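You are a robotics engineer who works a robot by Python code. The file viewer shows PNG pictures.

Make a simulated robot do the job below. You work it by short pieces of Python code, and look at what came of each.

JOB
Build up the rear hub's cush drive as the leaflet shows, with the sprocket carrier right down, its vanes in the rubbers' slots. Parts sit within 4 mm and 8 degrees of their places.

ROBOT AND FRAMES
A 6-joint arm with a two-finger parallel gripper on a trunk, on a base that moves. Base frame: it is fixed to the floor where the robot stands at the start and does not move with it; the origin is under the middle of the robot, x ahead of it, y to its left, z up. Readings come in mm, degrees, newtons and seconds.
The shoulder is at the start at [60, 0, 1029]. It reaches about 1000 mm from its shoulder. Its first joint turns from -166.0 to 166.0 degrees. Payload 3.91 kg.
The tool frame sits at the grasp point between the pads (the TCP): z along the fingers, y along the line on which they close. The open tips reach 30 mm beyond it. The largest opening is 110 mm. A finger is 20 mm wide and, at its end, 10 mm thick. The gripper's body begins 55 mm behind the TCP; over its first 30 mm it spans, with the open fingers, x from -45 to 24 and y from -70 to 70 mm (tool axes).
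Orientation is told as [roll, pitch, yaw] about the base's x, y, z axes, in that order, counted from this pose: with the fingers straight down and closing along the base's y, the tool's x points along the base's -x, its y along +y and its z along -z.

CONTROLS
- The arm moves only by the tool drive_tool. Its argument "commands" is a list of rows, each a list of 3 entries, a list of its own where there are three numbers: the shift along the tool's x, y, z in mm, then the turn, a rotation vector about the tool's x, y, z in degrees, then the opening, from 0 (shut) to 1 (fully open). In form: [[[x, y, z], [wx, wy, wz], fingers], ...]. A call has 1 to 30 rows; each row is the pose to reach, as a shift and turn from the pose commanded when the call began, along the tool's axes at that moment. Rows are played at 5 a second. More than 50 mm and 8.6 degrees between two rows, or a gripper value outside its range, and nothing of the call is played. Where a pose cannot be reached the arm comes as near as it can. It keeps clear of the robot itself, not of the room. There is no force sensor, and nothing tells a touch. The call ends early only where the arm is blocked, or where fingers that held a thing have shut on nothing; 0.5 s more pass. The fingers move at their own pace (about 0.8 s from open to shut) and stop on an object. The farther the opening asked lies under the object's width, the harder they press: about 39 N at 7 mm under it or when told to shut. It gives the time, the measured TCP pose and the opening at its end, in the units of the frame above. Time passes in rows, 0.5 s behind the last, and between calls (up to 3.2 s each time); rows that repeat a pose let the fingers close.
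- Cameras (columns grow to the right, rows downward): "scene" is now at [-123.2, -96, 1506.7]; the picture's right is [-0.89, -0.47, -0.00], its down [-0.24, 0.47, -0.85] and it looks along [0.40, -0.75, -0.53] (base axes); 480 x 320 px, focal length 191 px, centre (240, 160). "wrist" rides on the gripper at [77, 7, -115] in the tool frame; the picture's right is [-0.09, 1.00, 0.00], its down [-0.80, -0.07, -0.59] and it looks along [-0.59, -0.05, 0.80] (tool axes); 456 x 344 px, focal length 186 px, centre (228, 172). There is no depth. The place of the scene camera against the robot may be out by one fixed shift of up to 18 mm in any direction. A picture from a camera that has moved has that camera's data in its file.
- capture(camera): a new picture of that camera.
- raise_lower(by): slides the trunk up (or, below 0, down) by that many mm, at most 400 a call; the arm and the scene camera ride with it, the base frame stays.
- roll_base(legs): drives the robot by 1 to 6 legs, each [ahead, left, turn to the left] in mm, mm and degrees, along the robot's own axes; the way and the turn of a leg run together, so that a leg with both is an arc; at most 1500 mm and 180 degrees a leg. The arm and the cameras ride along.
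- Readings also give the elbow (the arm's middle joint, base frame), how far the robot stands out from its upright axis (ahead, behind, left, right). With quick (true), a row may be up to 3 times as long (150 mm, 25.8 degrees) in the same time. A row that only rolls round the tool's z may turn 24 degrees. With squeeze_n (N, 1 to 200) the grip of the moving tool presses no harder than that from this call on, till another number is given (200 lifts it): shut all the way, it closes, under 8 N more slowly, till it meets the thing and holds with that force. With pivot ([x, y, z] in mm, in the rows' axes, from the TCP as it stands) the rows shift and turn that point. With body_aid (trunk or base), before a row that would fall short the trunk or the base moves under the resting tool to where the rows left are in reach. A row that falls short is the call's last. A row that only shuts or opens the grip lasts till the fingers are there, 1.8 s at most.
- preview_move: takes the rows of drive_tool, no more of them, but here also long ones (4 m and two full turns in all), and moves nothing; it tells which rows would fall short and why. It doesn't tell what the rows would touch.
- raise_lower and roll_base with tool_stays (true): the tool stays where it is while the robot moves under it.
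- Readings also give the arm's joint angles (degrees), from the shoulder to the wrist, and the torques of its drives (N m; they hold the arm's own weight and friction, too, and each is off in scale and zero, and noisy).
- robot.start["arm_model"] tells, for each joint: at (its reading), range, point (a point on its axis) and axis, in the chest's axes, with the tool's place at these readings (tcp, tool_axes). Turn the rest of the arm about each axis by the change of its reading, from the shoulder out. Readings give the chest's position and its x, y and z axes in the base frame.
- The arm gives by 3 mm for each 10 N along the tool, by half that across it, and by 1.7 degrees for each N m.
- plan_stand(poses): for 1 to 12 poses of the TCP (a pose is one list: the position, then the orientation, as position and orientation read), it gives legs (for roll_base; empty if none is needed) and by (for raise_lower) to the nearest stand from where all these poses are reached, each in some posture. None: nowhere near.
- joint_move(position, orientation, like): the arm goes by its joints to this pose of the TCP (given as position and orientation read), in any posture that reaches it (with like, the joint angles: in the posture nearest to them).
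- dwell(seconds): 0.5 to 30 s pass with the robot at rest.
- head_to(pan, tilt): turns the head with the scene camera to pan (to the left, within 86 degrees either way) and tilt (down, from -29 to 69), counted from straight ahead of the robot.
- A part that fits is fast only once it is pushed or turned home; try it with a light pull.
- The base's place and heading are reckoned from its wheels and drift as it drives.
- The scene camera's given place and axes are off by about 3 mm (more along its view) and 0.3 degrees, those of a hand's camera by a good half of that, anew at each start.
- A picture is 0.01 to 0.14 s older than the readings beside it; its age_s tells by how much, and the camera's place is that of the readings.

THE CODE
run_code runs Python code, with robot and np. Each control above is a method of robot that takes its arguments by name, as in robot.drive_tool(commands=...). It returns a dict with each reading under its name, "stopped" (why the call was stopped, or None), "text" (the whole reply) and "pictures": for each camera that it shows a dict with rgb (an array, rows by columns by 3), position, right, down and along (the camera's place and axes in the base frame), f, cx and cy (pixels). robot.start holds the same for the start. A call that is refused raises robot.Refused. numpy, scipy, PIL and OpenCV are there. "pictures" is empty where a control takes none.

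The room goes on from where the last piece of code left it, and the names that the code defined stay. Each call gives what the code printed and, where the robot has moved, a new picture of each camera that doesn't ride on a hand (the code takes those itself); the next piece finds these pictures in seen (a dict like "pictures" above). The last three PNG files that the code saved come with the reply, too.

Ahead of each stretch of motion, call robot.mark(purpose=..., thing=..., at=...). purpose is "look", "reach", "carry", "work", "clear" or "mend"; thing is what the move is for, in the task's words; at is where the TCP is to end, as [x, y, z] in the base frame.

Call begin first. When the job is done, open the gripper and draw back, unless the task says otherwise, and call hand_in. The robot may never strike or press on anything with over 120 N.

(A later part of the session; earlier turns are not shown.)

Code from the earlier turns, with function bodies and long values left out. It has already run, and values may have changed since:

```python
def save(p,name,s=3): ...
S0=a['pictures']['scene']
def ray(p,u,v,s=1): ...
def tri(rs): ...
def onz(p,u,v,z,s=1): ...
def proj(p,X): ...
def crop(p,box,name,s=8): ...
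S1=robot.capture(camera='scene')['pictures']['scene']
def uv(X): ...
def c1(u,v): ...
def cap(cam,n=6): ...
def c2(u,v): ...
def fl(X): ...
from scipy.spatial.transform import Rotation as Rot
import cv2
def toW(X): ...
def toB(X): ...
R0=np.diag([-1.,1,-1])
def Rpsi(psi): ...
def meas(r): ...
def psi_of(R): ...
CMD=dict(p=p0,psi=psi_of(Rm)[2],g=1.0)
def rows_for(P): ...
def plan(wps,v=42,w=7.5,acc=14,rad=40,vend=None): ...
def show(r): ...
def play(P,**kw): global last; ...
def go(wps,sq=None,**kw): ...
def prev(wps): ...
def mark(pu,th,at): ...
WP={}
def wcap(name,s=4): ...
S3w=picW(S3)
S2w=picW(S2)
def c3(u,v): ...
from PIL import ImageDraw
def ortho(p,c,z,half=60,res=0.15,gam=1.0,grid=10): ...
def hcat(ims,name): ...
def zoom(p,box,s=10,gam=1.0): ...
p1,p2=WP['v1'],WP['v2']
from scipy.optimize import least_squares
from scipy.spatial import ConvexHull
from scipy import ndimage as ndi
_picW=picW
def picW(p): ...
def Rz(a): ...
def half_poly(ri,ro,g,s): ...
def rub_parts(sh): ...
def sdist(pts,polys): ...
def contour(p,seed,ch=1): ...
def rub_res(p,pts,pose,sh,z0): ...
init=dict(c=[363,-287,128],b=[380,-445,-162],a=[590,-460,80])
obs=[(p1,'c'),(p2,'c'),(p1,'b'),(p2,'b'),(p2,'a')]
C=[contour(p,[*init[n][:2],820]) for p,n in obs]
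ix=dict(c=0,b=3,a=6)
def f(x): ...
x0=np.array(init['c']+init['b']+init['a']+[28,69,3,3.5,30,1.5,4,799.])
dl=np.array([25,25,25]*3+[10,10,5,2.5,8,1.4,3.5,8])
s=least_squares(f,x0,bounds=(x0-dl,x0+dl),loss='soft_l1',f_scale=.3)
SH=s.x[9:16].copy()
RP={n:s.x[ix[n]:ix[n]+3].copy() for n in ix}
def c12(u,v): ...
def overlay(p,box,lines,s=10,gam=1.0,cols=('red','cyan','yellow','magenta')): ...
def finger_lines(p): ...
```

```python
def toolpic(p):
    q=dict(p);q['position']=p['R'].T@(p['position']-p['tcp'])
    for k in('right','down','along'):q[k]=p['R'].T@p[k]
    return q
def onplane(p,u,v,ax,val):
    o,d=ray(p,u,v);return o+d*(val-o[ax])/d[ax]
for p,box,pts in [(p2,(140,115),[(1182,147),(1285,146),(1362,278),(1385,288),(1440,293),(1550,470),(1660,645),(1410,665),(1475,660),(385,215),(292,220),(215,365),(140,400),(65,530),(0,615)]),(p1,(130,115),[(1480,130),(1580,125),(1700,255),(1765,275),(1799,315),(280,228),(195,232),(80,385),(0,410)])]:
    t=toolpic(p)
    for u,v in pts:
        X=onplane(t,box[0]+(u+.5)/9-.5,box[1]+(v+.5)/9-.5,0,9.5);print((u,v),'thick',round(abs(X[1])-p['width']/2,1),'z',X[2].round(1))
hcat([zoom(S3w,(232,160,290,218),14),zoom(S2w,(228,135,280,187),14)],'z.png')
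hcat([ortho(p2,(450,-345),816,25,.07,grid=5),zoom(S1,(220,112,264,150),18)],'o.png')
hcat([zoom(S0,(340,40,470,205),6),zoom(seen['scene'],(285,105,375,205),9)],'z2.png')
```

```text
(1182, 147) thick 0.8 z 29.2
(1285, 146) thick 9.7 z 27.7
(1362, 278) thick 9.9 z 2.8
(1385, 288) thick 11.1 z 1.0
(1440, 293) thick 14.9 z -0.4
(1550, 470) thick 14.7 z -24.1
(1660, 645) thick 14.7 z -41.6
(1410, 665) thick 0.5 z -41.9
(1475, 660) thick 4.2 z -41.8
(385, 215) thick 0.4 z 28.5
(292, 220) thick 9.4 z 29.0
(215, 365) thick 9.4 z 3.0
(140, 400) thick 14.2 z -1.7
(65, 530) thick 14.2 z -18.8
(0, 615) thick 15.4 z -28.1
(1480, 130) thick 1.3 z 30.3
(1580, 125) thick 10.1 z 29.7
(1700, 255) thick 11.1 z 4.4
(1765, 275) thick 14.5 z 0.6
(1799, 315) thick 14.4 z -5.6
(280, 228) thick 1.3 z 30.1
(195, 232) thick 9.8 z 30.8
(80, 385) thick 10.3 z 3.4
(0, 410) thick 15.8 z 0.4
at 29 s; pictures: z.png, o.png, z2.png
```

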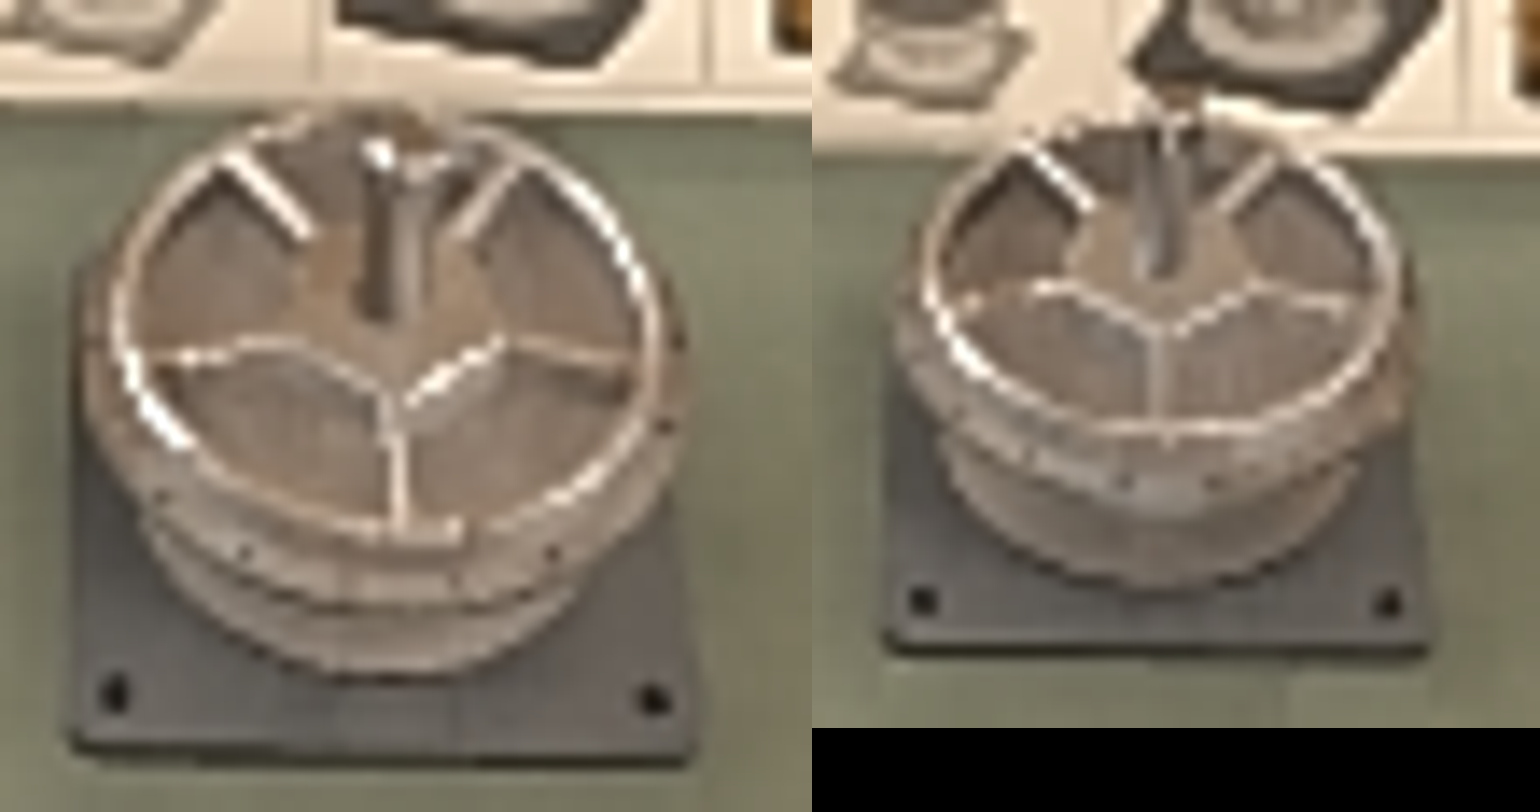

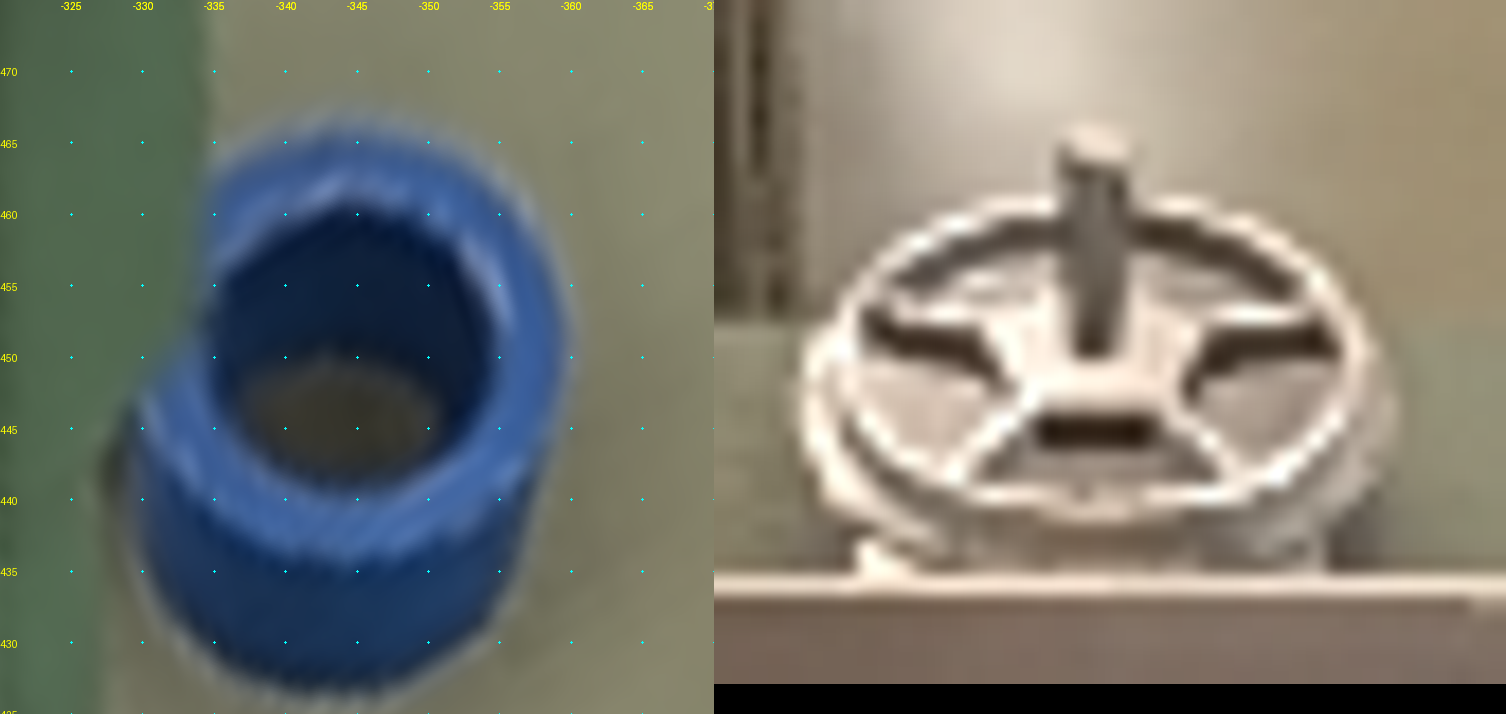

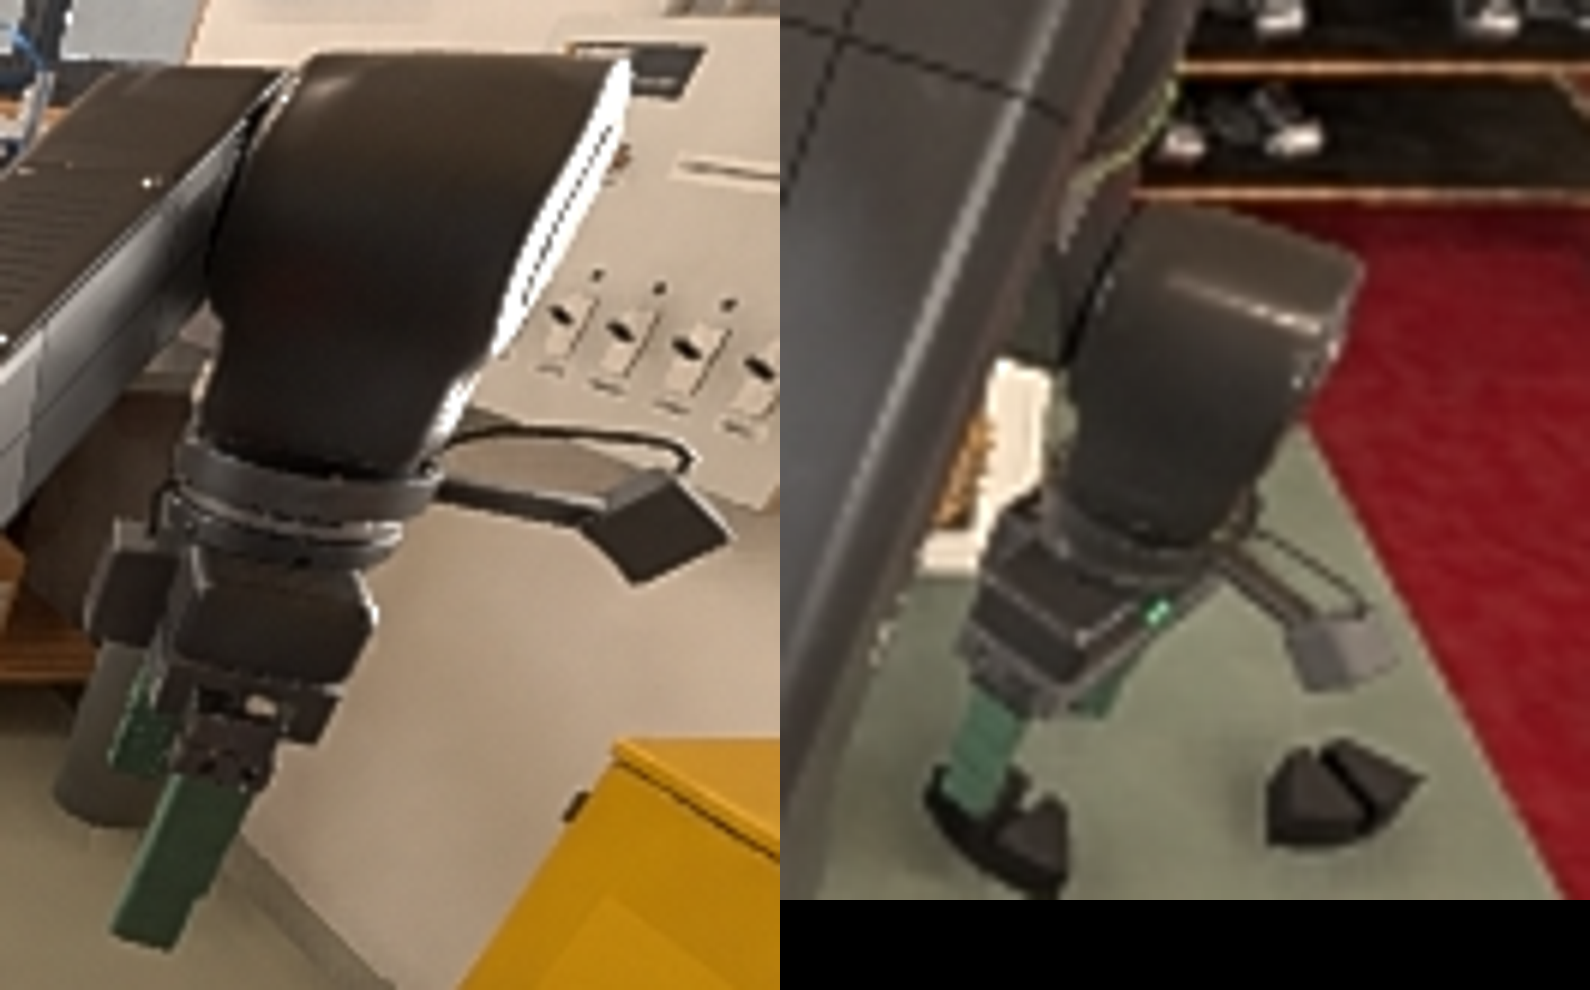

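```python
CMD['p']=CMD['p']+np.array([.8,1.3,.5]);CMD['psi']-=.15
x,y,ph=RP['c']
mark("reach","first rubber",[x,y,850.5])
P=list(plan([[x,y,850.5,ph-90,0.52]],vend=8))
P+=[[x,y,850.5,ph-90,0.27]]
play(P)
p=wcap('g1')
```

```text
t 30.6 pos [ 362.7 -285.8  851.3] rpy [ 0.2 -0.1 38.8] err [1.1 1.  0.8] w 38.8 stopped None
  q [34.6, 41.9, 0.0, 103.9, 0.2, 34.3, -73.5] tau [0.61, -19.25, -1.48, -2.6, -0.27, 0.26, -0.1] trunk [-444.0, 96.0] [474.4, -1240.5, 122.8]
   {"joints allow a turn about the tool's z of": [240.0, -100.0]}
at 31 s; pictures: scene, w.png
```

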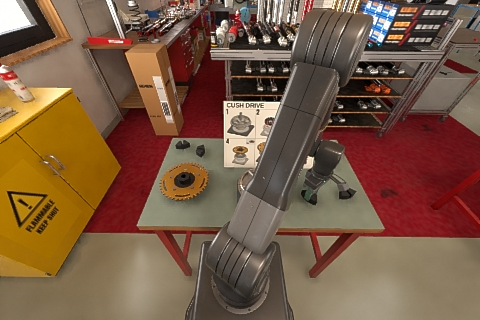

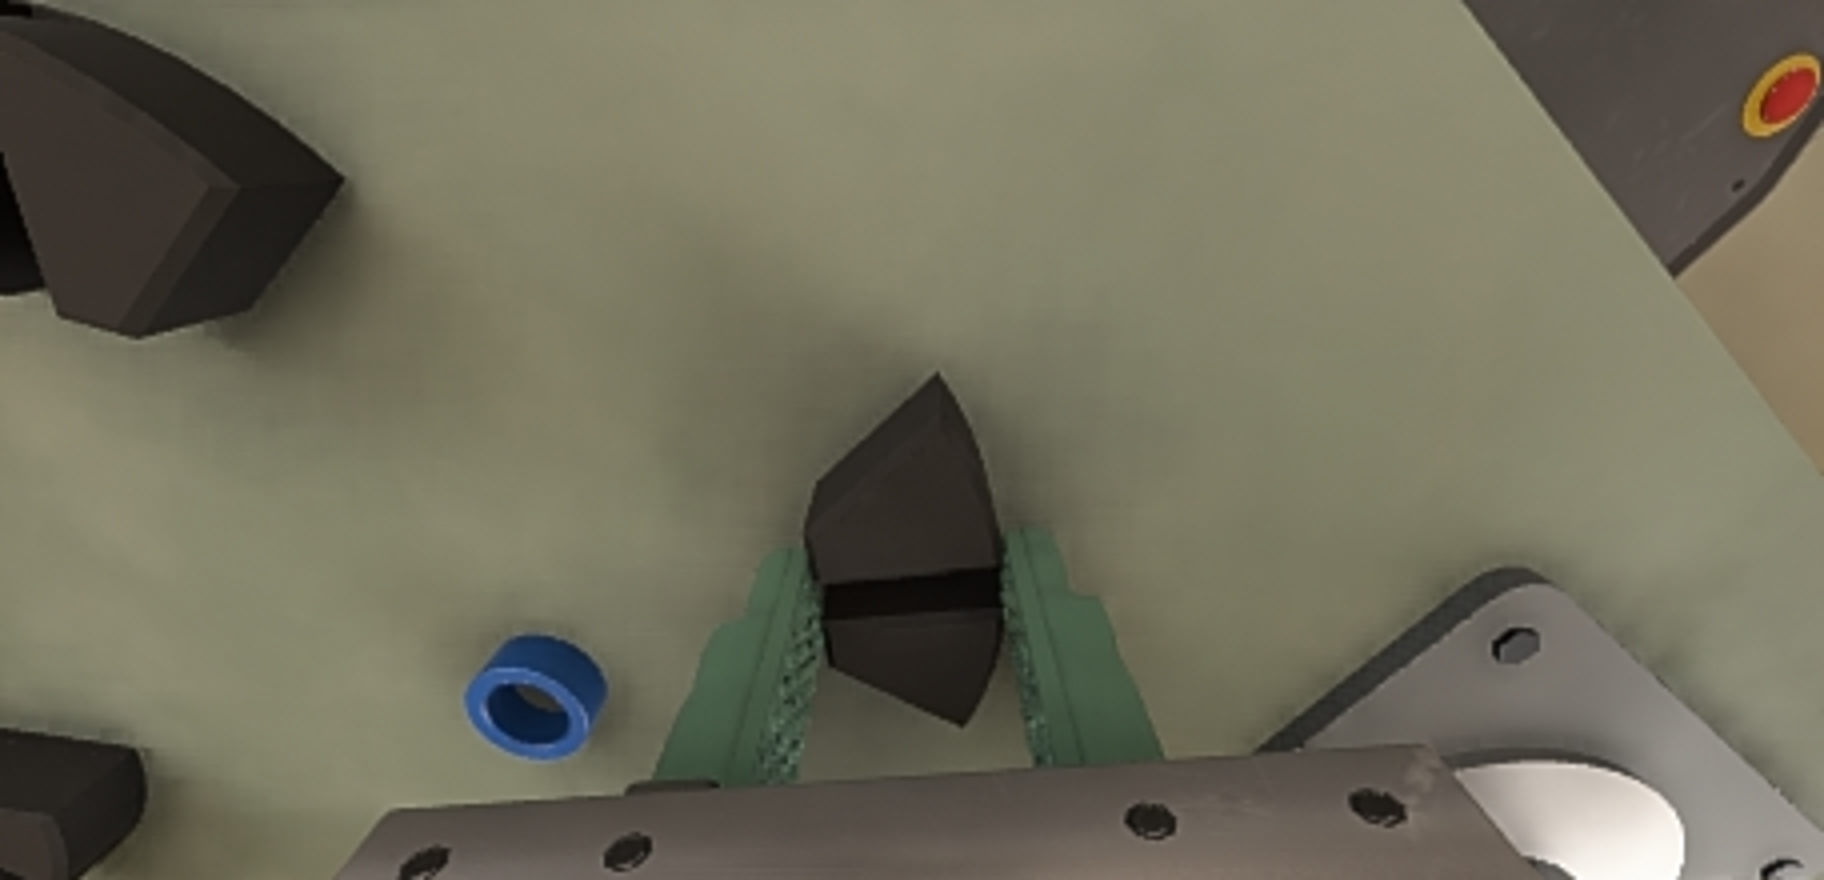

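```python
mark("carry","first rubber to its hub pocket",[336.7,-49.2,926])
go([[360,-280,1000,40,0.27],[336.7,-49.2,1025,54,0.27]],rad=70)
p=wcap('h1')
```

```text
t 33.3 pos [ 335.3  -48.5 1025.3] rpy [ 0.  -0.2 54.2] err [-1.4  0.7  0.3] w 38.8 stopped None
  q [-3.2, 5.3, 0.0, 116.2, 0.2, 58.5, -51.0] tau [1.07, -8.19, -1.36, -6.21, -0.49, 0.39, -0.13] trunk [-444.0, 96.0] [474.4, -1240.5, 122.8]
   {"joints allow a turn about the tool's z of": [220.0, -120.0]}
at 33 s; pictures: scene, w.png
```

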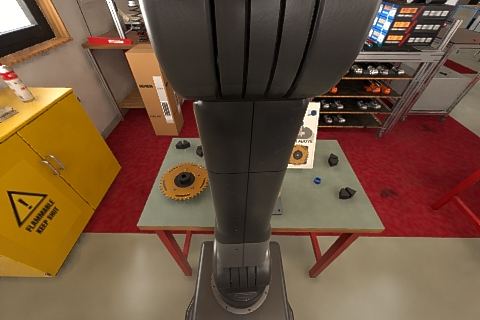

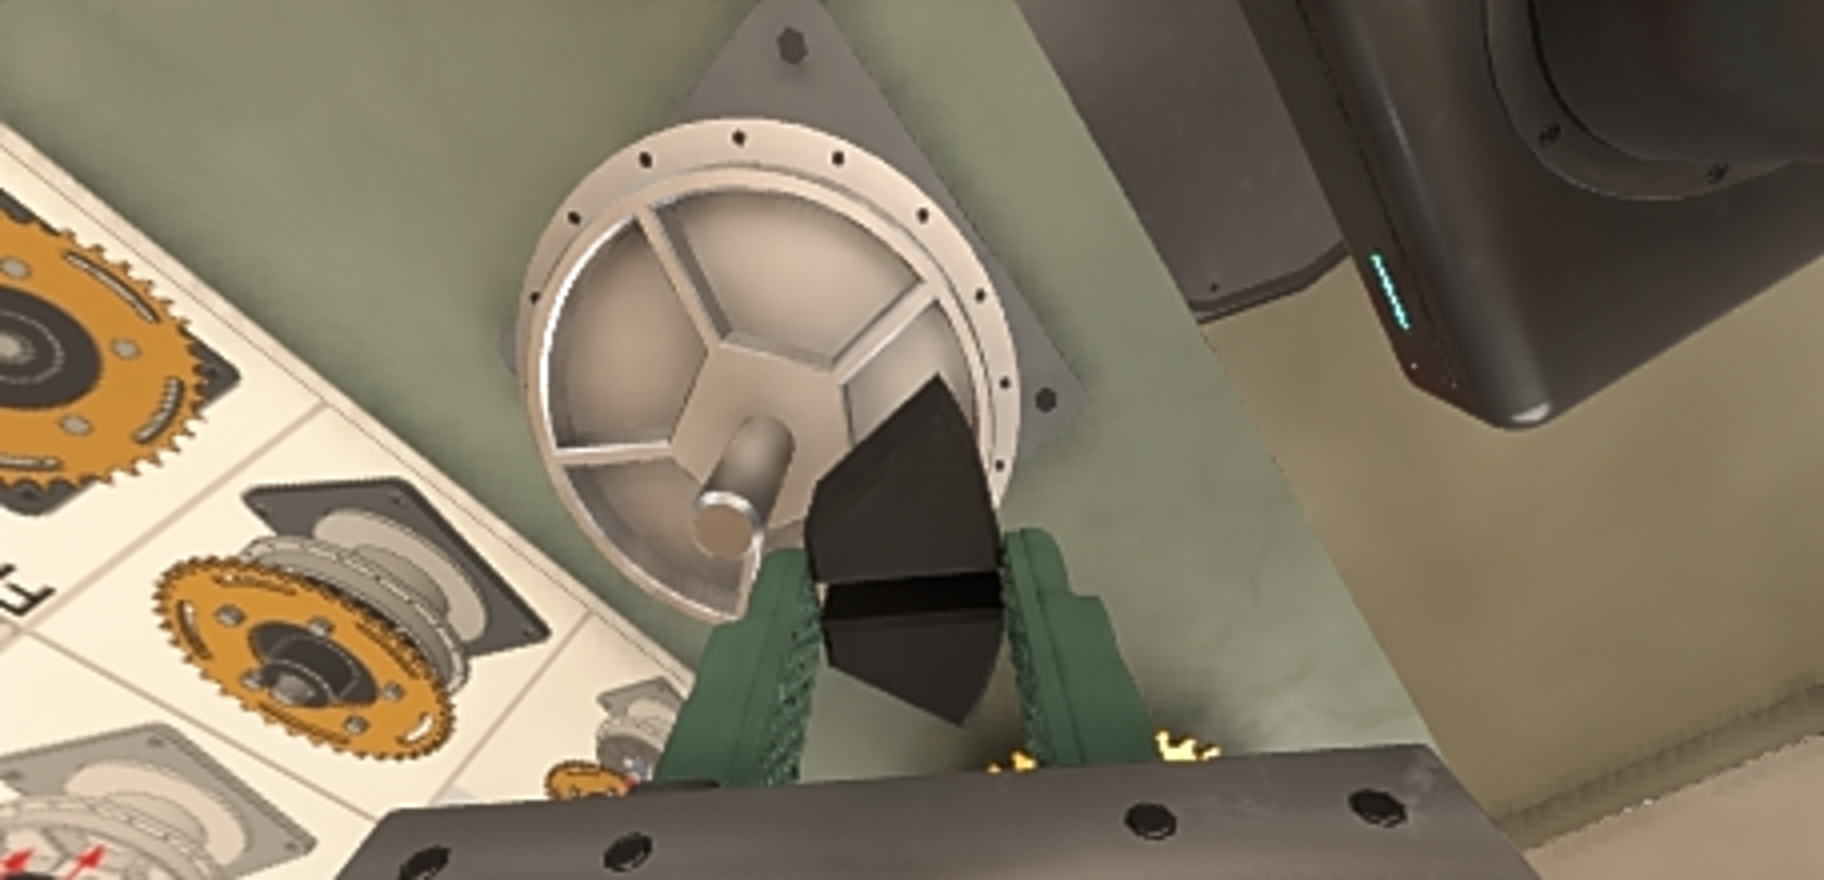

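```python
def blob(p,u,v,r=3):
    G=p['rgb'].mean(2)
    for it in range(3):
        iu,iv=int(round(u)),int(round(v));w=G[iv-r:iv+r+1,iu-r:iu+r+1]
        if w.shape!=(2*r+1,2*r+1):return None
        yy,xx=np.mgrid[iv-r:iv+r+1,iu-r:iu+r+1];m=np.hypot(xx-u,yy-v)<=r-.2
        bg=np.percentile(w[m],75);a=np.clip(bg*.88-w,0,None)*m
        if a.sum()<=0:return None
        u,v=(a*xx).sum()/a.sum(),(a*yy).sum()/a.sum()
    return np.array([u,v])
h1=WP['h1']
def q4(u,v):return ((u+.5)/4-.5,(v+.5)/4-.5)
HO={'h1':[blob(h1,*q4(*a)) for a in [(534,297),(574,217),(645,159),(738,137),(838,158),(923,215),(980,295),(1005,383),(999,465)]],
'v1':[blob(p1,*q4(*a),2) for a in [(1372,643),(1451,611),(1534,600),(1602,611)]],
'v2':[blob(p2,*q4(*a)) for a in [(1521,753),(1645,742),(1743,762)]]}
for k in HO:
    X=np.array([onz(WP[k],*a,879) for a in HO[k]]);d=X[:,:2]-[375,-77]
    print(k,np.hypot(*d.T).round(1),np.degrees(np.arctan2(d[:,1],d[:,0])).round(1))
ortho(h1,(375,-77),894,90,.14).save('o.png')
def handpic(p):
    t=toolpic(p);q=dict(t);q['position']=R0@CAMT
    for k,v in zip(('right','down','along'),CAMR.T):q[k]=R0@v
    return q
T=[toolpic(p) for p in WP.values()]
print([t['position'].round(2) for t in T])
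CAMT=np.mean([t['position'] for t in T],0);M=np.mean([np.stack([t[k] for k in('right','down','along')],1) for t in T],0);u_,s_,vt=np.linalg.svd(M);CAMR=u_@vt
def inhand(p,side=1):
    q=handpic(p);c=contour(q,[-15,0,-22])
    f=lambda x:rub_res(q,c,x[:3],SH,x[3])
    x0=np.array([0,0,90*side,-50.]);s=least_squares(f,x0,bounds=(x0-8,x0+8),loss='soft_l1',f_scale=.3)
    print('in hand',s.x.round(2),np.sqrt(np.mean(s.fun**2)).round(2));return s.x
IH=inhand(WP['g1']);IH2=inhand(h1)
```

```text
h1 [82.9 83.  83.2 83.2 82.8 82.3 81.5 80.6 79.5] [ -71.9  -91.2 -110.7 -130.  -149.5 -169.1  171.2  151.3  131.1]
v1 [83.8 83.7 83.5 82.8] [-110.6 -130.1 -149.2 -168.7]
v2 [84.4 83.9 82.8] [-129.8 -148.8 -168. ]
[array([  77.21,    7.  , -113.97]), array([  76.72,    7.  , -114.19]), array([  78.79,    6.26, -114.02]), array([  78.81,    5.76, -115.48])]
Traceback (most recent call last):
  File "code22", line 33, in <module>
    IH=inhand(WP['g1']);IH2=inhand(h1)
  File "code22", line 29, in inhand
    q=handpic(p);c=contour(q,[-15,0,-22])
                   ~~~~~~~^^^^^^^^^^^^^^^
  File "code16", line 40, in contour
    col=p['rgb'][int(round(q[-1,1])),int(round(q[-1,0]))]
        ~~~~~~~~^^^^^^^^^^^^^^^^^^^^^^^^^^^^^^^^^^^^^^^^^
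IndexError: index 346 is out of bounds for axis 0 with size 344
at 33 s; pictures: o.png
```

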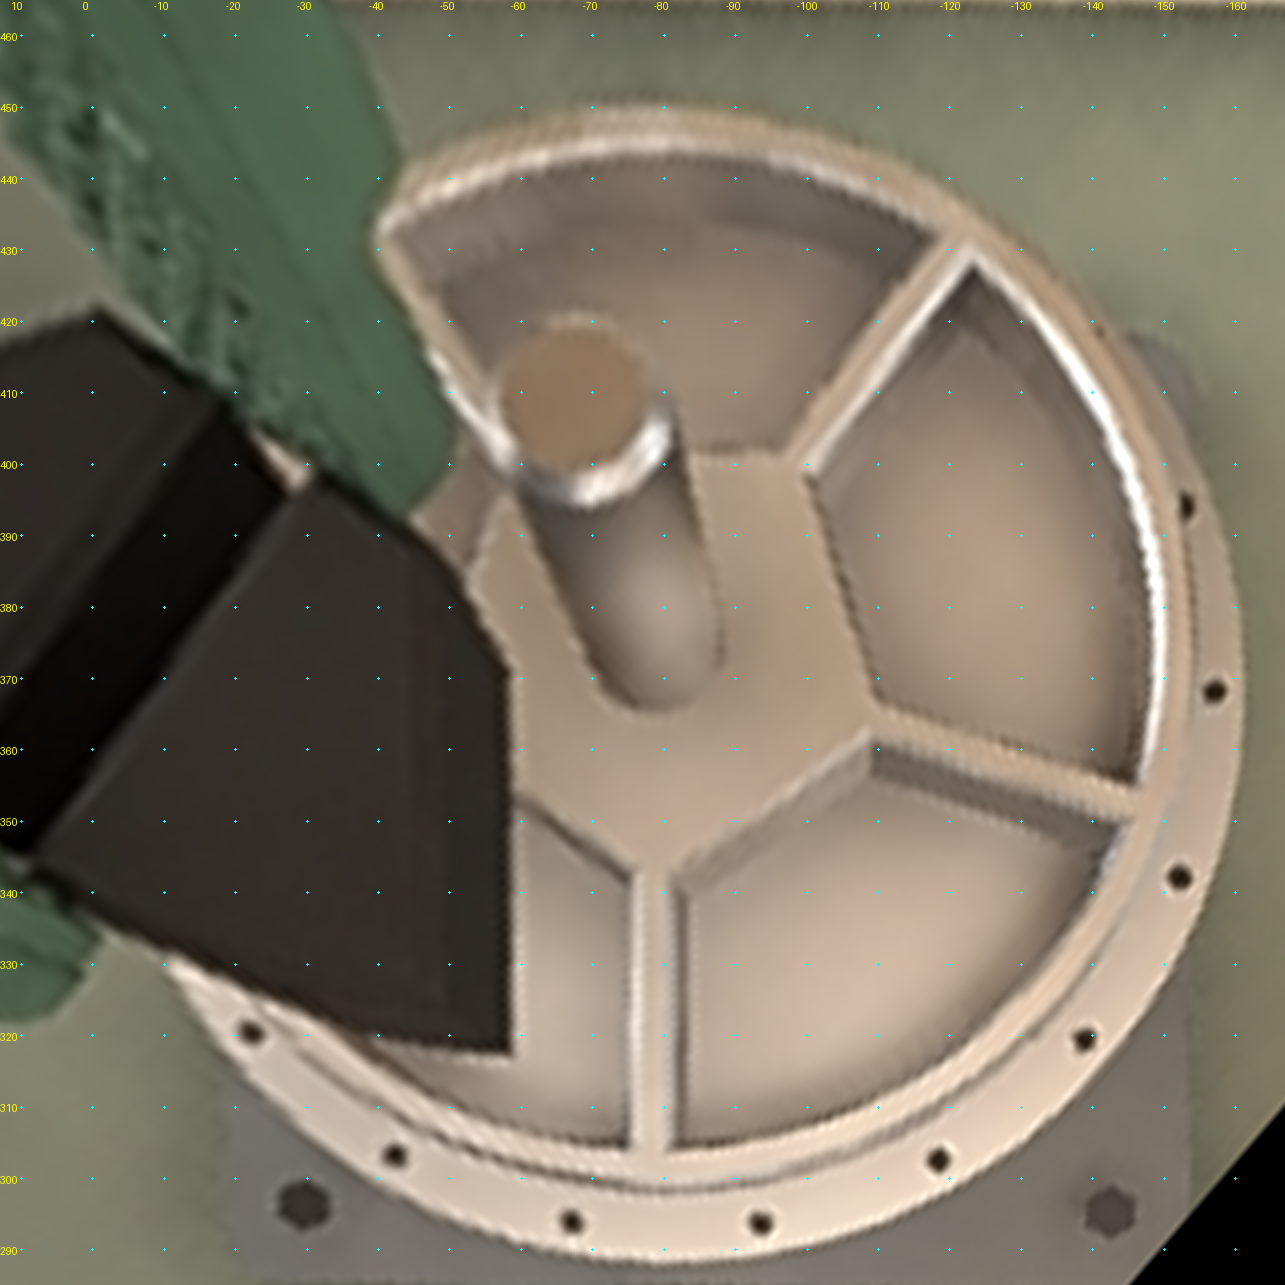

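```python
_contour=contour
def contour(p,seed):
    q=dict(p);a=np.array(p['rgb'],float);yy,xx=np.mgrid[:344,:456]
    a[yy>np.where(xx<95,202+(95-xx)*.9,202-(xx-95)*.062)-3]=[0,200,0];q['rgb']=a
    return _contour(q,seed)
CAMT=np.array([77.3,6.7,-114.7])
IH=inhand(WP['g1']);IH2=inhand(h1)
def pert(p,d):
    q=dict(p);R=Rot.from_rotvec(d[3:6],degrees=True).as_matrix();q['position']=p['position']+d[:3]
    for k in('right','down','along'):q[k]=R@p[k]
    return q
def holes3(H,ang):
    a=np.radians(np.asarray(ang)+H[3]);return np.c_[H[0]+H[4]*np.cos(a),H[1]+H[4]*np.sin(a),np.full(len(a),H[2])]
HA={'h1':-70-20*np.arange(9),'v1':-110-20*np.arange(4),'v2':-130-20*np.arange(3)}
def bundle(keys):
    def f(x):
        o=[]
        for i,k in enumerate(keys):
            d=x[5+6*i:11+6*i];o+=[((proj(pert(WP[k],d),holes3(x[:5],HA[k]))-np.array(HO[k]))/.15).ravel(),d[:3]/.6,d[3:]/.12]
        return np.concatenate(o)
    s=least_squares(f,np.r_[374,-79,879,0,81,np.zeros(6*len(keys))],loss='soft_l1')
    print('hub',s.x[:5].round(2),np.sqrt(np.mean(s.fun**2)).round(2));print(dict(zip(keys,s.x[5:].reshape(-1,6).round(2).tolist())));return s.x[:5]
HB=bundle(['h1','v1','v2'])
for k,p in WP.items(): print(k,'cam-based tcp',(p['position']-Rpsi(p['cmd'][3])@CAMT).round(1),'read',p['tcp'].round(1),'cmd',p['cmd'].round(1))
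def hub_lines(H,zt,rin=68.3,ri=26.3,g=2.2,depth=18):
    L=[];t=np.linspace(0,2*np.pi,100)
    for k in range(5):
        A=half_poly(ri,rin,g,0.01);A=np.r_[A[1:],(A[1:]*[1,-1])[::-1]]
        L.append(np.c_[A,np.full(len(A),zt)]@Rz(H[3]+72*k).T+[H[0],H[1],0])
    L+=[l-[0,0,depth] for l in L]
    L.append(np.c_[H[0]+74*np.cos(t),H[1]+74*np.sin(t),0*t+zt])
    for z in (zt,zt+60):L.append(np.c_[H[0]+8.5*np.cos(t),H[1]+8.5*np.sin(t),0*t+z])
    return L
cols=['red']*5+['cyan']*5+['yellow']*3
overlay(h1,(120,20,270,170),hub_lines(HB,893),9,cols=cols).save('z.png')
overlay(p1,(290,130,430,225),hub_lines(HB,893),10,cols=cols).save('z2.png')
```

```text
in hand [ -0.61  -0.13  90.07 -49.31] 2.28
in hand [ -0.44  -0.25  89.85 -49.6 ] 1.78
hub [ 3.7388e+02 -7.8940e+01  8.7822e+02 -5.1000e-01  8.0960e+01] 0.53
{'h1': [-0.11, 0.1, -0.04, 0.03, 0.04, 0.03], 'v1': [-0.04, 0.08, -0.14, -0.0, 0.02, -0.05], 'v2': [0.15, -0.19, 0.18, 0.04, 0.0, 0.0]}
v1 cam-based tcp [ 366.1 -343.   999.7] read [ 366.1 -343.5 1000.3] cmd [ 365. -345. 1000.   35.]
v2 cam-based tcp [ 365.9 -283.2  895.6] read [ 365.6 -283.8  896.1] cmd [ 365. -285.  895.   38.]
g1 cam-based tcp [ 362.  -287.6  850.5] read [ 362.7 -285.8  851.3] cmd [ 361.6 -286.8  850.5   38.7]
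h1 cam-based tcp [ 335.2  -50.7 1025.8] read [ 335.3  -48.5 1025.3] cmd [ 336.7  -49.2 1025.    54. ]
at 33 s; pictures: z.png, z2.png
```

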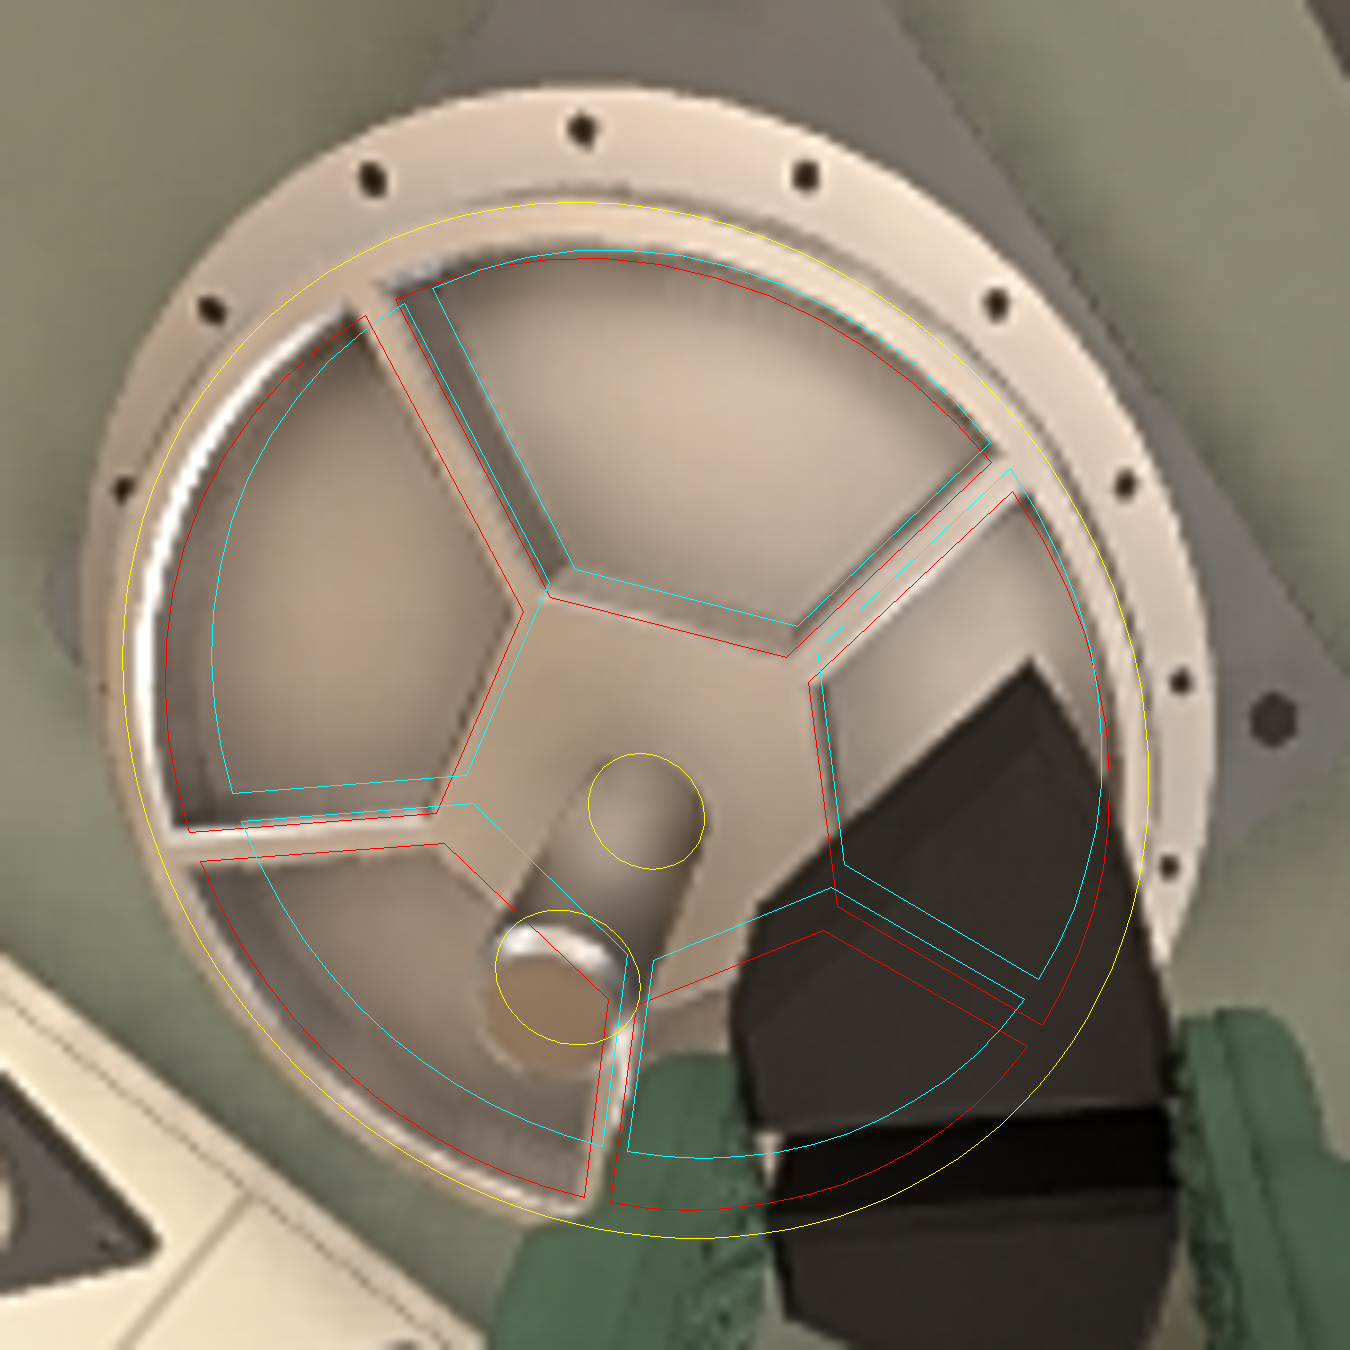

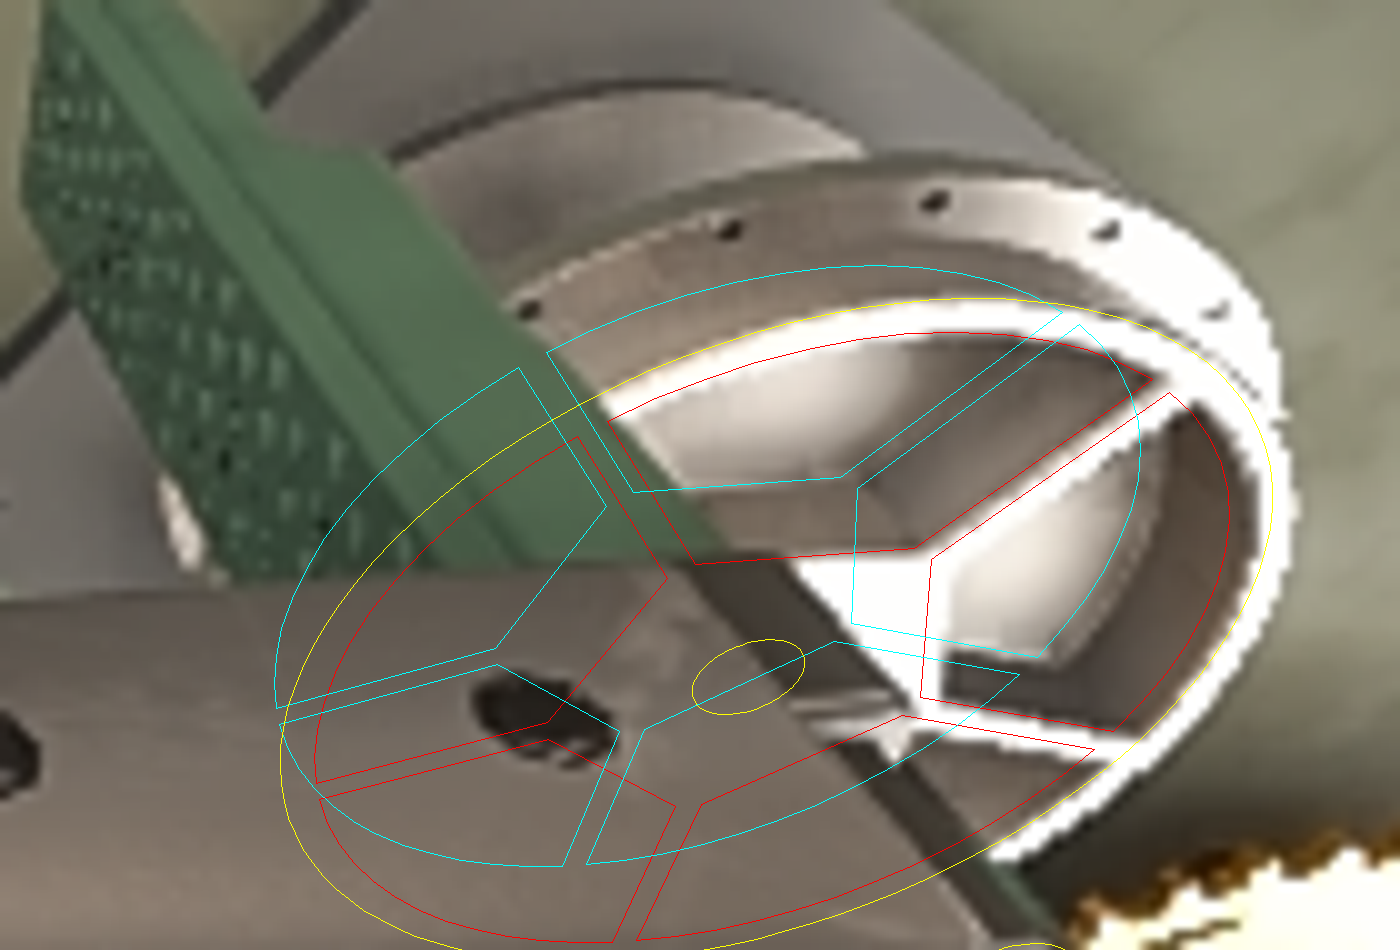

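```python
np.set_printoptions(suppress=True,linewidth=160)
def camtcp(p):
    M=np.stack([p[k] for k in('right','down','along')],1);R=M@CAMR.T
    return p['position']-R@CAMT,R
def find_holes(p,H):
    A=[];B=[]
    for a in 10+20*np.arange(18):
        X=holes3(H,[a])[0];u,v=proj(p,X)
        if not(4<u<451 and 4<v<185):continue
        b=blob(p,u,v,4 if np.dot(X-p['position'],p['along'])<190 else 3)
        if b is None or np.hypot(b[0]-u,b[1]-v)>3:continue
        t=np.linspace(0,2*np.pi,12,endpoint=False);X0=onz(p,*b,H[2]);ring=proj(p,X0+np.c_[2.9*np.cos(t),2.9*np.sin(t),0*t])
        col=np.stack([ndi.map_coordinates(p['rgb'][...,c],[ring[:,1],ring[:,0]],order=1) for c in range(3)],1)
        c0=ndi.map_coordinates(p['rgb'].mean(2),[[b[1]],[b[0]]],order=1)[0]
        if (col[:,0]-col[:,1]).min()<-1 or col.mean(1).min()<max(c0*1.35,75) :continue
        A.append(a);B.append(b)
    return np.array(A),np.array(B)
def locate(name):
    p=WP[name];A,B=find_holes(p,HB);HA[name]=A;HO[name]=B
    if len(A)<2: print('few holes',A);q=p
    else:
        f=lambda d:np.r_[((proj(pert(p,d),holes3(HB,A))-B)/.15).ravel(),d[:3]/1.2,d[3:]/.15]
        s=least_squares(f,np.zeros(6),loss='soft_l1');q=pert(p,s.x)
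        print('holes',A,'corr',s.x.round(2),'rms',(np.sqrt(np.mean(s.fun[:-6]**2))*.15).round(2))
    t,R=camtcp(q);t0,R0_=camtcp(p)
    print('tcp vis',t.round(2),psi_of(R).round(2),'cam',t0.round(2),'cmd',p['cmd'].round(2));return q,t,R
wcap('h1b');q,t,R=locate('h1b')
RC=47.7;ZT=894.5
def pocket(k): 
    a=HB[3]+k;return np.array([HB[0]+RC*np.cos(np.radians(a)),HB[1]+RC*np.sin(np.radians(a)),a])
def corr(t,R,ih,tg):
    X=t+R@R0@np.array([ih[0],ih[1],ih[3]]);d=np.r_[tg[:2]-X[:2],(tg[2]-psi_of(R)[2]-ih[2]+180)%360-180]
    print('part bottom',X.round(2),'need',d.round(2));return d,X
d,X=corr(t,R,IH2,pocket(144))
go([[CMD['p'][0]+d[0],CMD['p'][1]+d[1],CMD['p'][2]+ZT+6-X[2],CMD['psi']+d[2],.27]],vend=8)
wcap('h2');q,t,R=locate('h2');IH=inhand(WP['h2']);d,X=corr(t,R,IH,pocket(144))
```

```text
holes [130 150 170 190 210 230 250 270 290] corr [-0.14  0.12 -0.05  0.03  0.03  0.03] rms 0.11
tcp vis [ 334.91  -50.14 1025.95] [ 0.06 -0.16 54.19] cam [ 335.15  -50.33 1026.01] cmd [ 336.7  -49.2 1025.    54. ]
part bottom [334.9  -50.5  976.35] need [ 0.64 -0.06 -0.55]
t 34.8 pos [335.6 -48.5 950.4] rpy [ 0.1 -0.2 53.7] err [-1.7  0.7  1.2] w 38.8 stopped None
  q [-3.1, 15.6, 0.0, 122.2, 0.3, 42.1, -50.7] tau [0.74, -9.0, -1.35, -3.77, -0.38, 0.26, -0.13] trunk [-444.0, 96.0] [474.4, -1240.5, 122.8]
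   {"joints allow a turn about the tool's z of": [220.0, -120.0]}
holes [150 170 290] corr [ 0.08 -2.22 -0.43 -0.06 -0.01  0.2 ] rms 0.1
tcp vis [335.82 -50.23 949.78] [ 0.11 -0.17 53.85] cam [335.92 -48.07 950.26] cmd [337.34 -49.26 949.15  53.45]
in hand [ -4.35   0.9   87.54 -44.04] 2.32
part bottom [332.54 -53.06 905.74] need [3.   2.49 2.1 ]
at 35 s; pictures: scene, w.png
```

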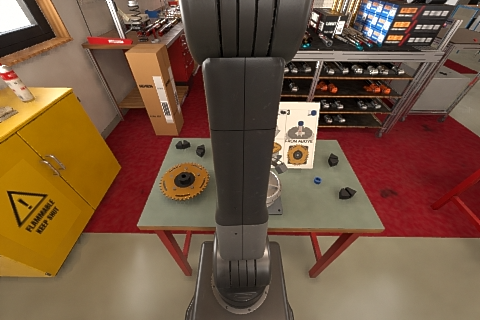

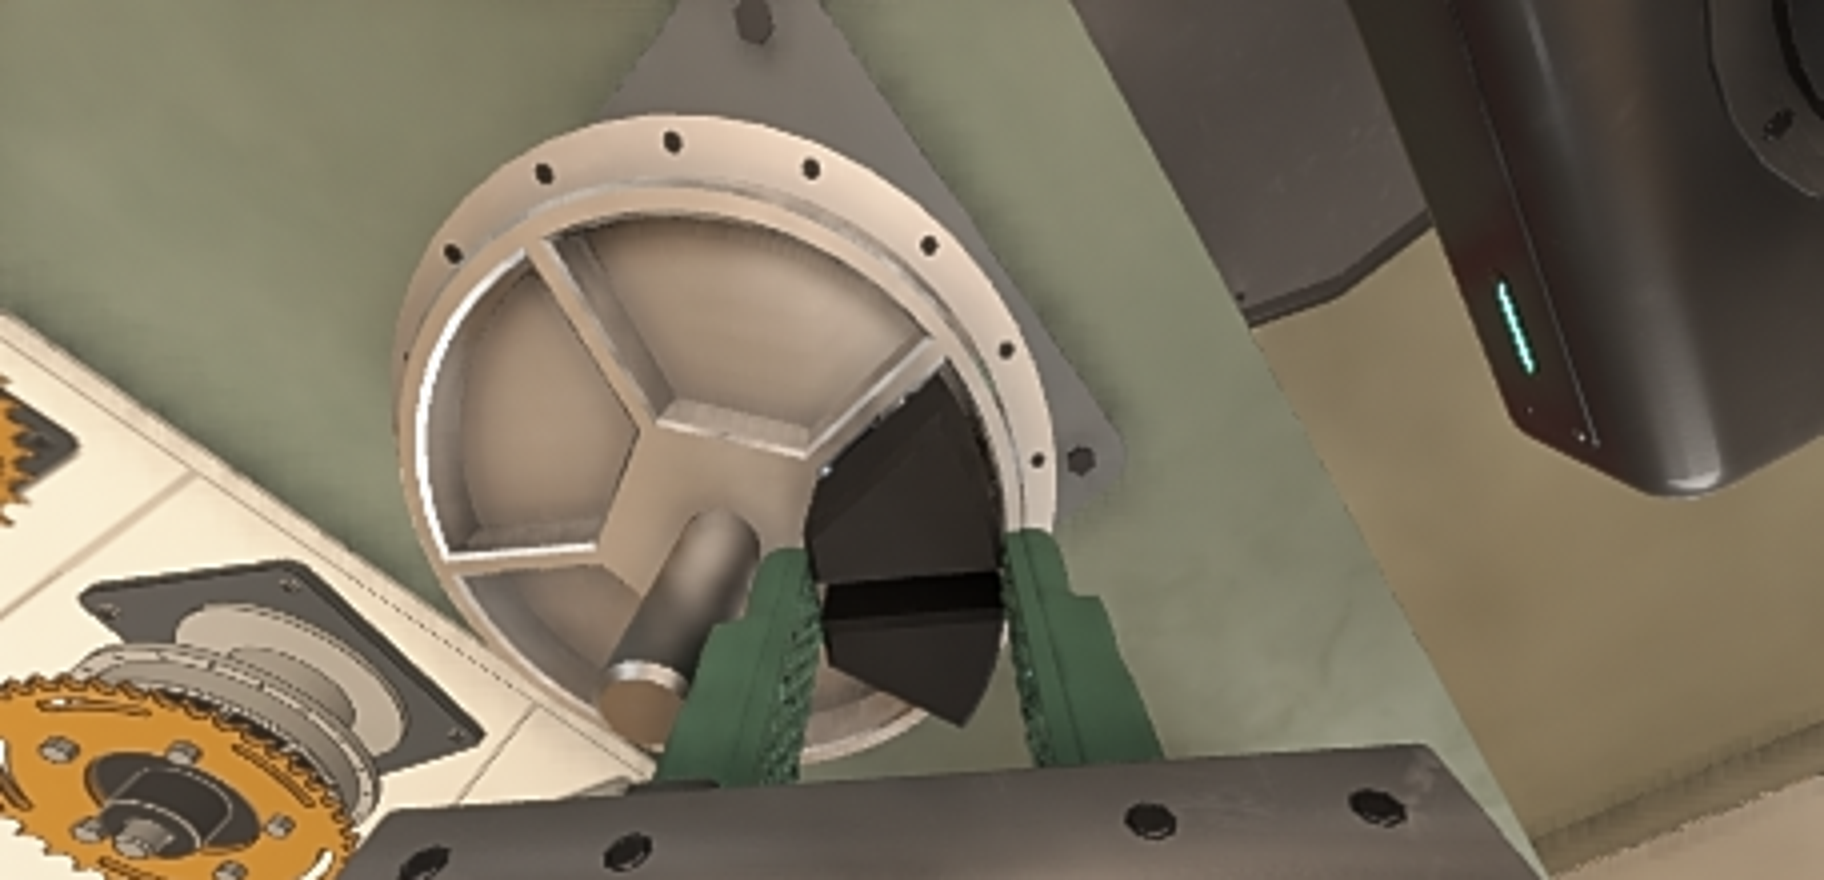

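```python
def locate(name,quiet=False):
    p=WP[name];q=p
    best=None
    for dx in (0,-2,2):
        for dy in (0,-2,2):
            A,B=find_holes(pert(p,np.array([dx,dy,0,0,0,0.])),HB)
            if best is None or len(A)>len(best[0]):best=(A,B)
    A,B=best
    for it in range(2):
        if len(A)<2: print('few holes',A);break
        f=lambda d:np.r_[((proj(pert(p,d),holes3(HB,A))-B)/.15).ravel(),d[:3]/1.2,d[3:]/.12]
        s=least_squares(f,np.zeros(6),loss='soft_l1');q=pert(p,s.x);HA[name]=A;HO[name]=B
        if it==0:A,B=find_holes(q,HB)
        else: print('holes',A,'corr',s.x.round(2),'rms',(np.sqrt(np.mean(s.fun[:-6]**2))*.15).round(2))
    t,R=camtcp(q);t0,R0_=camtcp(p)
    print('tcp vis',t.round(2),psi_of(R).round(2),'cam',t0.round(2),'cmd',p['cmd'].round(2));return q,t,R
q,t,R=locate('h2')
wcap('h2b');q,t,R=locate('h2b');d,X=corr(t,R,IH2,pocket(144))
def rub_lines(pose,z0):
    ri,ro,g,s,h,c,wb=SH;L=[]
    for sg in(1,-1):
        for z in (0,h-c):
            A=half_poly(ri,ro,g,s)*[1,sg]-[(ri+ro)/2,0];A=np.r_[A,A[:1]]
            L.append(np.c_[A,np.full(len(A),z)]@Rz(pose[2]).T+[pose[0],pose[1],z0])
    return L
overlay(q,(95,25,275,195),hub_lines(HB,ZT,69.3)+rub_lines([X[0],X[1],psi_of(R)[2]+IH2[2]],X[2]),8,.7,cols=cols+['lime']*4).save('z.png')
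```

```text
holes [150 170 190 210 230 250 270 290] corr [-0.18 -2.81  1.02 -0.02  0.02  0.02] rms 0.46
tcp vis [335.67 -50.91 951.23] [ 0.16 -0.17 53.67] cam [335.92 -48.07 950.26] cmd [337.34 -49.26 949.15  53.45]
holes [150 170 190 210 230 250 270] corr [-0.27 -2.76  1.04 -0.04 -0.   -0.02] rms 0.02
tcp vis [335.67 -50.92 951.26] [ 0.13 -0.18 53.63] cam [335.92 -48.07 950.26] cmd [337.34 -49.26 949.15  53.45]
part bottom [335.62 -51.23 901.66] need [-0.08  0.67  0.01]
at 35 s; pictures: w.png, z.png
```

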